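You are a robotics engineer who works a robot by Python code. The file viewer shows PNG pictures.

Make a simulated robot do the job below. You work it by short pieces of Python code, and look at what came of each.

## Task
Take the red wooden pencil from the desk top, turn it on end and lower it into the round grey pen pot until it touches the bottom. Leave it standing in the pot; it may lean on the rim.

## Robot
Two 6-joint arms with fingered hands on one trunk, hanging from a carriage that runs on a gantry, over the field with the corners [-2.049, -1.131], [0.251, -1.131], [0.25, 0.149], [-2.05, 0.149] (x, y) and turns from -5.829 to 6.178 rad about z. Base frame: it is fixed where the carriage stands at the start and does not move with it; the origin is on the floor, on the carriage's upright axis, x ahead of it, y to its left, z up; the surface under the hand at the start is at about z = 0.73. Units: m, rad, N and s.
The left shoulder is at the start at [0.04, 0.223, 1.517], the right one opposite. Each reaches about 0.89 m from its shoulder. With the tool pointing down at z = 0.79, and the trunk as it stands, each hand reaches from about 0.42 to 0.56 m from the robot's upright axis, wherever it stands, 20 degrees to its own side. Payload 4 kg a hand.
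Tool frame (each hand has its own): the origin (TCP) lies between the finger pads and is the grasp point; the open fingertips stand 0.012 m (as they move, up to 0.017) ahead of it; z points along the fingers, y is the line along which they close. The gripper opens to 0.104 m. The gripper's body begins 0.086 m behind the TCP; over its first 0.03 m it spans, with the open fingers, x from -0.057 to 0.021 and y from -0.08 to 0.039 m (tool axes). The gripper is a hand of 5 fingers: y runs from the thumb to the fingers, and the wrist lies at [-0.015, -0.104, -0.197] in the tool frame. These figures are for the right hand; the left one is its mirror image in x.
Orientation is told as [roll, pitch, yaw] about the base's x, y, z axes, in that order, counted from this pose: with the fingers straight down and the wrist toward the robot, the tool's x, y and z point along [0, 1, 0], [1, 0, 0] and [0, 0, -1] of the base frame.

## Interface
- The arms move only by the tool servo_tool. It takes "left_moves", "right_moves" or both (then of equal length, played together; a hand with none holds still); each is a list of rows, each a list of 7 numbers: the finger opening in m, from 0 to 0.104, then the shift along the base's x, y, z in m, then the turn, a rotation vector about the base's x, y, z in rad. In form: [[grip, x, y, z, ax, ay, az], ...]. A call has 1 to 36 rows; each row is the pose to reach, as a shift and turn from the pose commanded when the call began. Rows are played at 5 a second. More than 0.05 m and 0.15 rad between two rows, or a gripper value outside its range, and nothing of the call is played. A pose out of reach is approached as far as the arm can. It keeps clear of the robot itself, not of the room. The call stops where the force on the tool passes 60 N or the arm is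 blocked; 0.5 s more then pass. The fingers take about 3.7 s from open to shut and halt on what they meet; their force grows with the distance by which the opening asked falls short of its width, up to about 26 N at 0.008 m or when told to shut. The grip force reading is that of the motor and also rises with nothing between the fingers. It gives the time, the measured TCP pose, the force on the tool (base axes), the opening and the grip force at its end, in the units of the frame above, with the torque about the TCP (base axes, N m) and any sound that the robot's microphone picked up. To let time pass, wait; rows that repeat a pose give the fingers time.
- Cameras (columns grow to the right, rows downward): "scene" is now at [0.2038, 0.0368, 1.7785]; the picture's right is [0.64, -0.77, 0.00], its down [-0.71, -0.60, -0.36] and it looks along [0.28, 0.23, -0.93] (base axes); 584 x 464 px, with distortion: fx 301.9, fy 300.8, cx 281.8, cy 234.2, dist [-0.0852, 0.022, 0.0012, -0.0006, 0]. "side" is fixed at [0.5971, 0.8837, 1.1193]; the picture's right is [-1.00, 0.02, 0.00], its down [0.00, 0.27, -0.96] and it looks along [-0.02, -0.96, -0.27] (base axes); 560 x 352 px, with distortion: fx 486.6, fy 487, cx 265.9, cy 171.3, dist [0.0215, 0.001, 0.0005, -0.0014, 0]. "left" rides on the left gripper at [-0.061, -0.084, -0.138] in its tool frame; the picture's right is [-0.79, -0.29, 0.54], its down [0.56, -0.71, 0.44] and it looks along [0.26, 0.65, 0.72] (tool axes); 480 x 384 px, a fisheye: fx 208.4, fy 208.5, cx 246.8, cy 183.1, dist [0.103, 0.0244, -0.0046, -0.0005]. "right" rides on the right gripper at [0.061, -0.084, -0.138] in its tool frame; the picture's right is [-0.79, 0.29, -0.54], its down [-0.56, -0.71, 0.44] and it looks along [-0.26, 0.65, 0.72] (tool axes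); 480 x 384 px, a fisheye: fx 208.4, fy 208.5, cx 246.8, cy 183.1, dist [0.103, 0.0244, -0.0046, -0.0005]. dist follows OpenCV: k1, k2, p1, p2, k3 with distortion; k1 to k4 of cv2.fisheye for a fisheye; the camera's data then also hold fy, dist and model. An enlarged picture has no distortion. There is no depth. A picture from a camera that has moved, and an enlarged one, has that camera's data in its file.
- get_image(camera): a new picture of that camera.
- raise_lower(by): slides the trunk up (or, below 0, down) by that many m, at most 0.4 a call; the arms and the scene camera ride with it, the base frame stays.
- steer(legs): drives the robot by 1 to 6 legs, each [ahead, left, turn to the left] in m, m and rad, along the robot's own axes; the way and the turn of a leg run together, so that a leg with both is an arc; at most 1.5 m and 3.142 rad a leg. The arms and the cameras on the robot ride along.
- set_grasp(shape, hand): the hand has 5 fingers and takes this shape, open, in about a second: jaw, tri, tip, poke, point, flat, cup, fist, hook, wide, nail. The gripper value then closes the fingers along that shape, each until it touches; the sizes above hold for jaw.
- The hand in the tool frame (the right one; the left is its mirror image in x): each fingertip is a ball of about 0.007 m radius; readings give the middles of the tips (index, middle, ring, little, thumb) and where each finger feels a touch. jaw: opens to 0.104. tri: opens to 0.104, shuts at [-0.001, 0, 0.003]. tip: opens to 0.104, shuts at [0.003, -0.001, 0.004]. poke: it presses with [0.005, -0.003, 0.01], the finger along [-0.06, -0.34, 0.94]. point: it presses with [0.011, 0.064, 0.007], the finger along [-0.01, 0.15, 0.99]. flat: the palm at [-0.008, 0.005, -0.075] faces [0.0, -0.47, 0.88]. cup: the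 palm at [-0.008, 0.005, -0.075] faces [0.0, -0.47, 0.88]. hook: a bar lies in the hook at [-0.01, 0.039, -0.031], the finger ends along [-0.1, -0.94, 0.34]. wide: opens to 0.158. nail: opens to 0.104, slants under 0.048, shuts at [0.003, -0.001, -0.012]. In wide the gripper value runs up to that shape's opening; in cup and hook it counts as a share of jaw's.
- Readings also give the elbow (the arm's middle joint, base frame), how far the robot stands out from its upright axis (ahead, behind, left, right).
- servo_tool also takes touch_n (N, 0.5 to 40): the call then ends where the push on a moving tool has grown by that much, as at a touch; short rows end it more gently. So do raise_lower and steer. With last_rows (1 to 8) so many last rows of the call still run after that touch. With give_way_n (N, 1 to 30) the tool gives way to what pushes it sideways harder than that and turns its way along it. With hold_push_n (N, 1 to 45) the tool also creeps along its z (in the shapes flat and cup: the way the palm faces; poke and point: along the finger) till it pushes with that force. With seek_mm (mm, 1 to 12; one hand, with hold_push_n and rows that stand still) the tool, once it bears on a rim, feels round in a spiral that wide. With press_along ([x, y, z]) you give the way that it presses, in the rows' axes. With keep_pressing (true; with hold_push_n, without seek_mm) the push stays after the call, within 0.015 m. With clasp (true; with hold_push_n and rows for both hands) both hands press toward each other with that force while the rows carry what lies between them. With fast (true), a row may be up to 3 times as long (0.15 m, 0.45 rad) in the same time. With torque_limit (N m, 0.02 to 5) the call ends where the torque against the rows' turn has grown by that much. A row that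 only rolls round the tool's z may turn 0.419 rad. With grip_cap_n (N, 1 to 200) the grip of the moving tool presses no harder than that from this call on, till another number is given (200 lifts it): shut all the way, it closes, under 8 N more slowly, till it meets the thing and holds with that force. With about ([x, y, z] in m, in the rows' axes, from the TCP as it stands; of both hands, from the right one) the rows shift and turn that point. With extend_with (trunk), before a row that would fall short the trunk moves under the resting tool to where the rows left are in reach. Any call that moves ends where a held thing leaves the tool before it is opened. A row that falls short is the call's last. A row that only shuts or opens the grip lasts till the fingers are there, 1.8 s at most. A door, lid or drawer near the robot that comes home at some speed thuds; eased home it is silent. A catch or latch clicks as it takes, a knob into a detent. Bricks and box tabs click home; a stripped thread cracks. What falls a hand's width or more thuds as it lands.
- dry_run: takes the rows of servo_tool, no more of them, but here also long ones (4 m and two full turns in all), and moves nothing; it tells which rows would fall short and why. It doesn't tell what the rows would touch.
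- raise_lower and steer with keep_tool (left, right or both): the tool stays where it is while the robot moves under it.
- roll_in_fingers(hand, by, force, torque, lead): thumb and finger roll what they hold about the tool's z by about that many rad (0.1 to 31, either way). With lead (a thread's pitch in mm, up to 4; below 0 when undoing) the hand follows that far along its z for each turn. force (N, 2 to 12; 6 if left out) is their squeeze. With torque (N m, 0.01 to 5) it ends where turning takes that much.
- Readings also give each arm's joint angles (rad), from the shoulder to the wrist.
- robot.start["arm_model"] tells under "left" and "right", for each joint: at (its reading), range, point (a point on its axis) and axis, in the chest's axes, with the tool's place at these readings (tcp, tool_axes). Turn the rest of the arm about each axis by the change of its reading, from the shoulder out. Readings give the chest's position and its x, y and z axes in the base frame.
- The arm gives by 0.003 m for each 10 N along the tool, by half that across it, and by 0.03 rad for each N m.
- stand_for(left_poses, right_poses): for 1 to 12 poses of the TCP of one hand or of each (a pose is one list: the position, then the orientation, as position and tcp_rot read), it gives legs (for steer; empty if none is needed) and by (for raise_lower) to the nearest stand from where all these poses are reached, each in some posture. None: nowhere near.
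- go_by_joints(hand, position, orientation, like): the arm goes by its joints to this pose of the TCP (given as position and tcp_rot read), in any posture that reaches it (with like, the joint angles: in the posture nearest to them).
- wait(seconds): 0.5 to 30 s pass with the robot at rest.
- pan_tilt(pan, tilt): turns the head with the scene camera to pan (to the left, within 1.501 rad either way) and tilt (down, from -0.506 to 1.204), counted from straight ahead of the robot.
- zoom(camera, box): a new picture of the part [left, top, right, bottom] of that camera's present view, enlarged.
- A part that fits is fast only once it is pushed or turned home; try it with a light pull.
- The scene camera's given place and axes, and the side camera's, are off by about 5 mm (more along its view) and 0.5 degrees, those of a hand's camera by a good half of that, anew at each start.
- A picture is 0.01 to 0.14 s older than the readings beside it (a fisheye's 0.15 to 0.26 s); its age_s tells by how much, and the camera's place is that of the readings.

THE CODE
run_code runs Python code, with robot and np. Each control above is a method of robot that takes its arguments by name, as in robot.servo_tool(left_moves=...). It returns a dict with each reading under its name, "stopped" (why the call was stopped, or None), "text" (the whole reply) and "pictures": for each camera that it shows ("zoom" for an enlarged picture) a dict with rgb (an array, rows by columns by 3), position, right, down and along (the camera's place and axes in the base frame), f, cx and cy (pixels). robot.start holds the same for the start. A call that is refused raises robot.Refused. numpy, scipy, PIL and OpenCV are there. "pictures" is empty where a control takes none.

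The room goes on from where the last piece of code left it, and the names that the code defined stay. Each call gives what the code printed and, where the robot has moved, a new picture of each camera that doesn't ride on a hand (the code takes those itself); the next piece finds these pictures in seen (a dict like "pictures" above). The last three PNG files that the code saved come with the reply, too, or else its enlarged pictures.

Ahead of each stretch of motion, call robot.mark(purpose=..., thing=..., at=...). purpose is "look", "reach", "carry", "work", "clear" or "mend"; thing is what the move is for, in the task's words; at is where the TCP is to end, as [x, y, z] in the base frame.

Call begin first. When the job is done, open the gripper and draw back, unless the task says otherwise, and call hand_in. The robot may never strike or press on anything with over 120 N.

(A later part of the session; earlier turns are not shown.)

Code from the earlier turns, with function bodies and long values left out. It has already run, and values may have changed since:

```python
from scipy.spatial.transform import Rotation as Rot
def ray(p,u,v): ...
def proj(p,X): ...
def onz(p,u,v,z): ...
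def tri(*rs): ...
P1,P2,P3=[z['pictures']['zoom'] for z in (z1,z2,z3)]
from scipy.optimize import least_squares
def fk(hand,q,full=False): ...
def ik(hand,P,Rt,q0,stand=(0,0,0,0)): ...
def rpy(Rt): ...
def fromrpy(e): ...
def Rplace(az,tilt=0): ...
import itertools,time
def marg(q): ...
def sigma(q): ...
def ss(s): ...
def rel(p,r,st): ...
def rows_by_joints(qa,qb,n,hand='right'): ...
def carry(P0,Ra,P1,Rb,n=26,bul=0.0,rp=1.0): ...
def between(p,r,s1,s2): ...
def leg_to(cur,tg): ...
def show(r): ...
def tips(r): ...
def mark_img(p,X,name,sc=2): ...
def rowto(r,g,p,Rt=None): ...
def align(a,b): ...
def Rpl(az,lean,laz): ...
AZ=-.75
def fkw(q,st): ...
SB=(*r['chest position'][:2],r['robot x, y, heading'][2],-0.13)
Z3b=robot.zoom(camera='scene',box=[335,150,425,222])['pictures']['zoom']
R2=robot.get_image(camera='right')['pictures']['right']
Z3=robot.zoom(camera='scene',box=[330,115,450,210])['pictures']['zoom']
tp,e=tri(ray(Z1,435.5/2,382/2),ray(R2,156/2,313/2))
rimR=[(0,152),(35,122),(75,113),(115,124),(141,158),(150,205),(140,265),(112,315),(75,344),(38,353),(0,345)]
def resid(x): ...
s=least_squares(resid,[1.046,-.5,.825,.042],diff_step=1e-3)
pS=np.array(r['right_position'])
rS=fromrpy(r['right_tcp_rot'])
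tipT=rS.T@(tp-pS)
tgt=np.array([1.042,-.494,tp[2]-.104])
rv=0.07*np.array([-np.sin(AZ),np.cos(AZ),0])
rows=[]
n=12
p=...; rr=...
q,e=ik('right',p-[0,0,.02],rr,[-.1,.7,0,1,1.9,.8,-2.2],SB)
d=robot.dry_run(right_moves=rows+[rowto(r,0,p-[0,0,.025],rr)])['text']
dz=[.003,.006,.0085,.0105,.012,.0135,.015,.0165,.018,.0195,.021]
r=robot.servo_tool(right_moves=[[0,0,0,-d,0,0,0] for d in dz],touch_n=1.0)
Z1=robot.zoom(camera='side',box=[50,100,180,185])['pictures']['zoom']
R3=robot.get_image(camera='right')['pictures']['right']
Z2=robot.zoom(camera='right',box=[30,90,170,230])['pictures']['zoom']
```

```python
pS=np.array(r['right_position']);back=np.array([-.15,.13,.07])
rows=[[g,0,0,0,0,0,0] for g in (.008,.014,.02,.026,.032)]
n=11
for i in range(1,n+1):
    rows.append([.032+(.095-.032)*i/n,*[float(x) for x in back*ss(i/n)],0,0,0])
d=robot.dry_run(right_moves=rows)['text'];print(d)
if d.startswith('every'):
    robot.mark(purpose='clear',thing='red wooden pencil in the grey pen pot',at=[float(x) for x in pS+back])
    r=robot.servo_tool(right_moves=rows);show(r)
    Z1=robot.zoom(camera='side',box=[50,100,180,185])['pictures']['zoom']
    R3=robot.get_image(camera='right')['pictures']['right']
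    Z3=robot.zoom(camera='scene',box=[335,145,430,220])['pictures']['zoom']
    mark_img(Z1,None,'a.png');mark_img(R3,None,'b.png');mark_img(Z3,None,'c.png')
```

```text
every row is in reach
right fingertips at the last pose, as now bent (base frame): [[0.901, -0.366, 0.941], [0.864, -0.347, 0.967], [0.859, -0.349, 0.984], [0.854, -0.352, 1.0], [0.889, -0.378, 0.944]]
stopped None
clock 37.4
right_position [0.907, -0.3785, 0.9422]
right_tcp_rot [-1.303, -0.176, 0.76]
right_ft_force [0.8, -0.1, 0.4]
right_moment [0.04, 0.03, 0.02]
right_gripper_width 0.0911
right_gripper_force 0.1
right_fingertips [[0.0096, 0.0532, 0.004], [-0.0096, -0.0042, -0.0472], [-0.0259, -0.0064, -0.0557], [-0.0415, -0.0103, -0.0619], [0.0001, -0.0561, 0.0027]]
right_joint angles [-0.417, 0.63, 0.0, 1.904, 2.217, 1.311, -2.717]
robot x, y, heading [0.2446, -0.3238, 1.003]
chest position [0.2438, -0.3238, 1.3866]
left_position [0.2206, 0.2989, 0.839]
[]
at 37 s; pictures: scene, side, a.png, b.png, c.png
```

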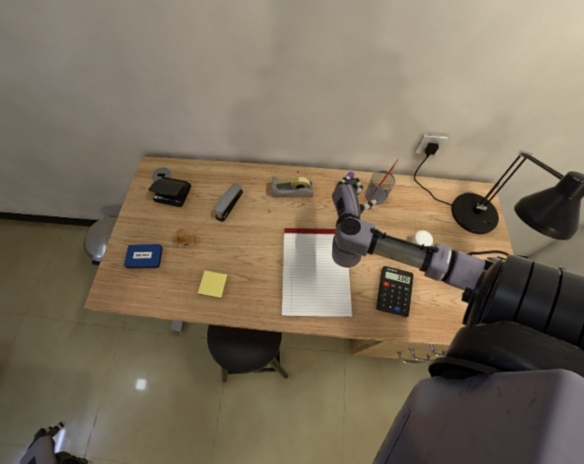

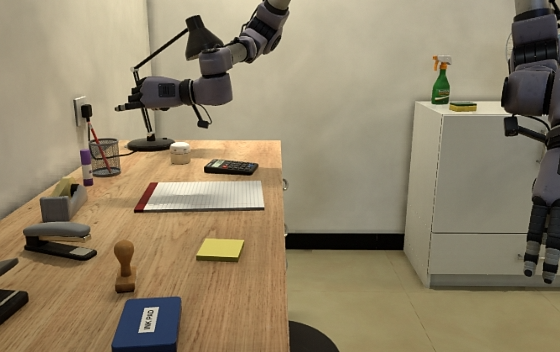

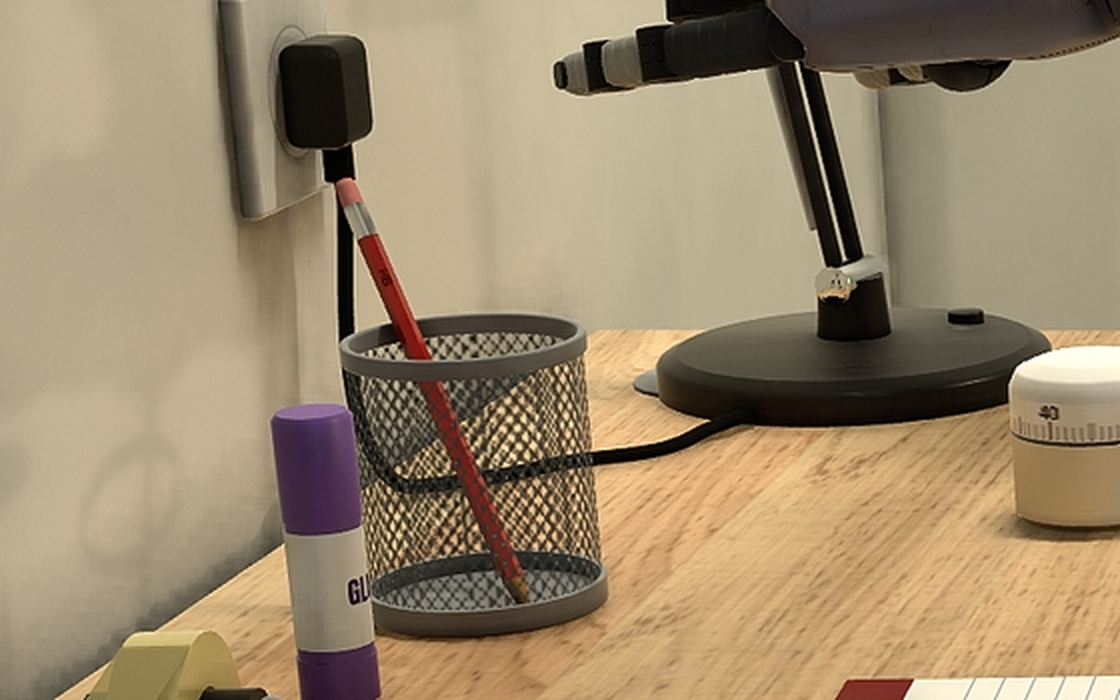

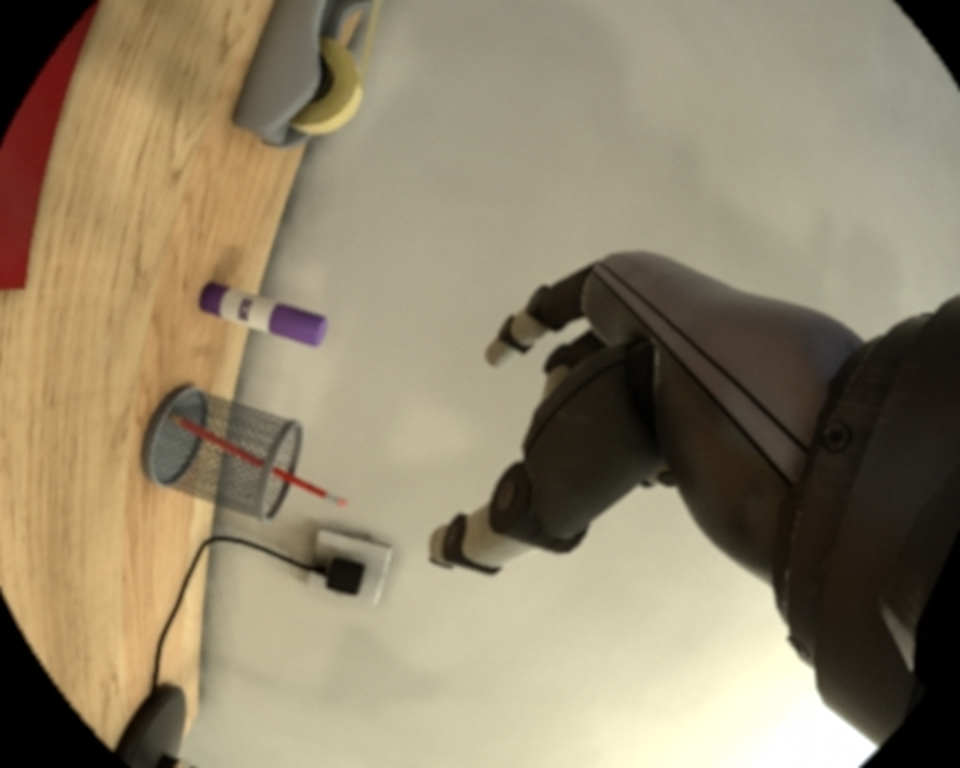

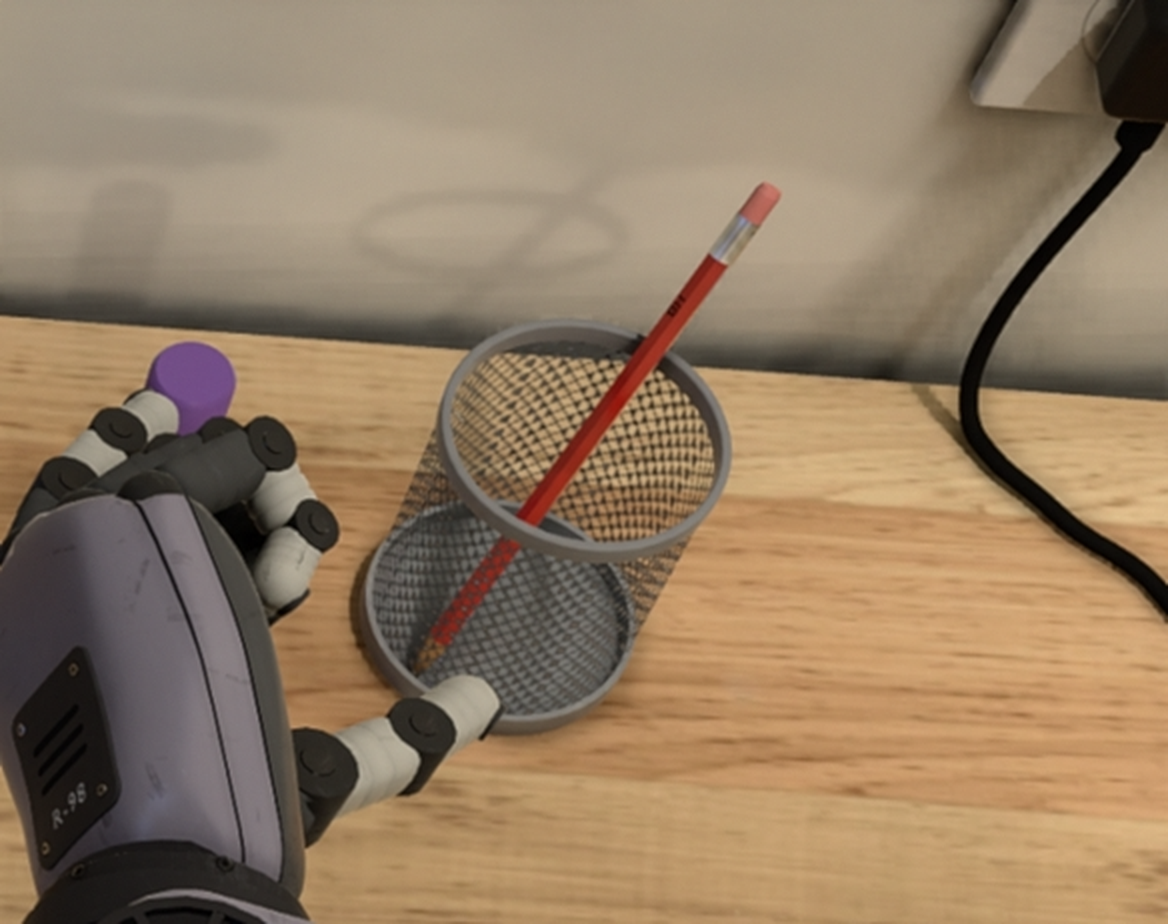

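```python
a,e1=tri(ray(Z1,343/2,180/2),ray(Z3,770/2,186/2),ray(R3,346/2,504/2));b,e2=tri(ray(Z1,526/2,607/2),ray(Z3,413/2,680/2),ray(R3,169/2,415/2))
print(a,e1,b,e2,np.linalg.norm(a-b),np.degrees(np.arccos((a-b)[2]/np.linalg.norm(a-b))))
time.sleep(2)
Z4=robot.zoom(camera='side',box=[50,100,180,185])['pictures']['zoom'];mark_img(Z4,None,'a.png')
```

```text
[ 1.0955 -0.5368  0.8758] [0.0051, 0.0067, 0.0081] [ 1.0208 -0.4674  0.7369] [0.0033, 0.0063, 0.0075] 0.17225309228294214 36.29973846800434
at 37 s; pictures: a.png
```

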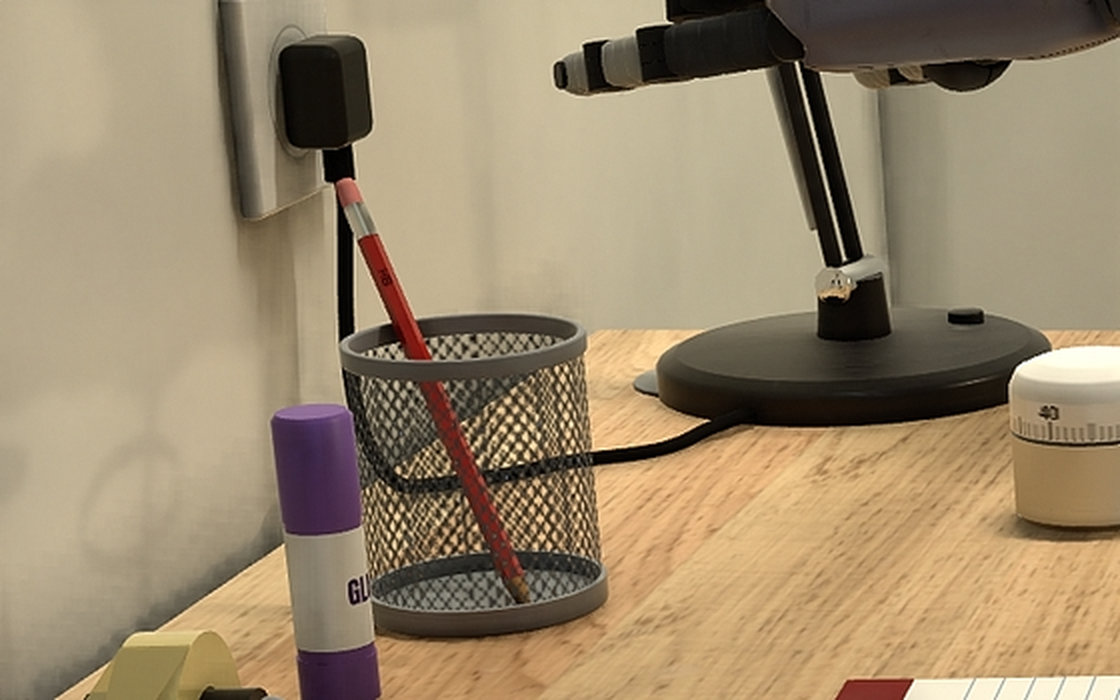

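Request:
hand_in()

```text
Handed in.
```

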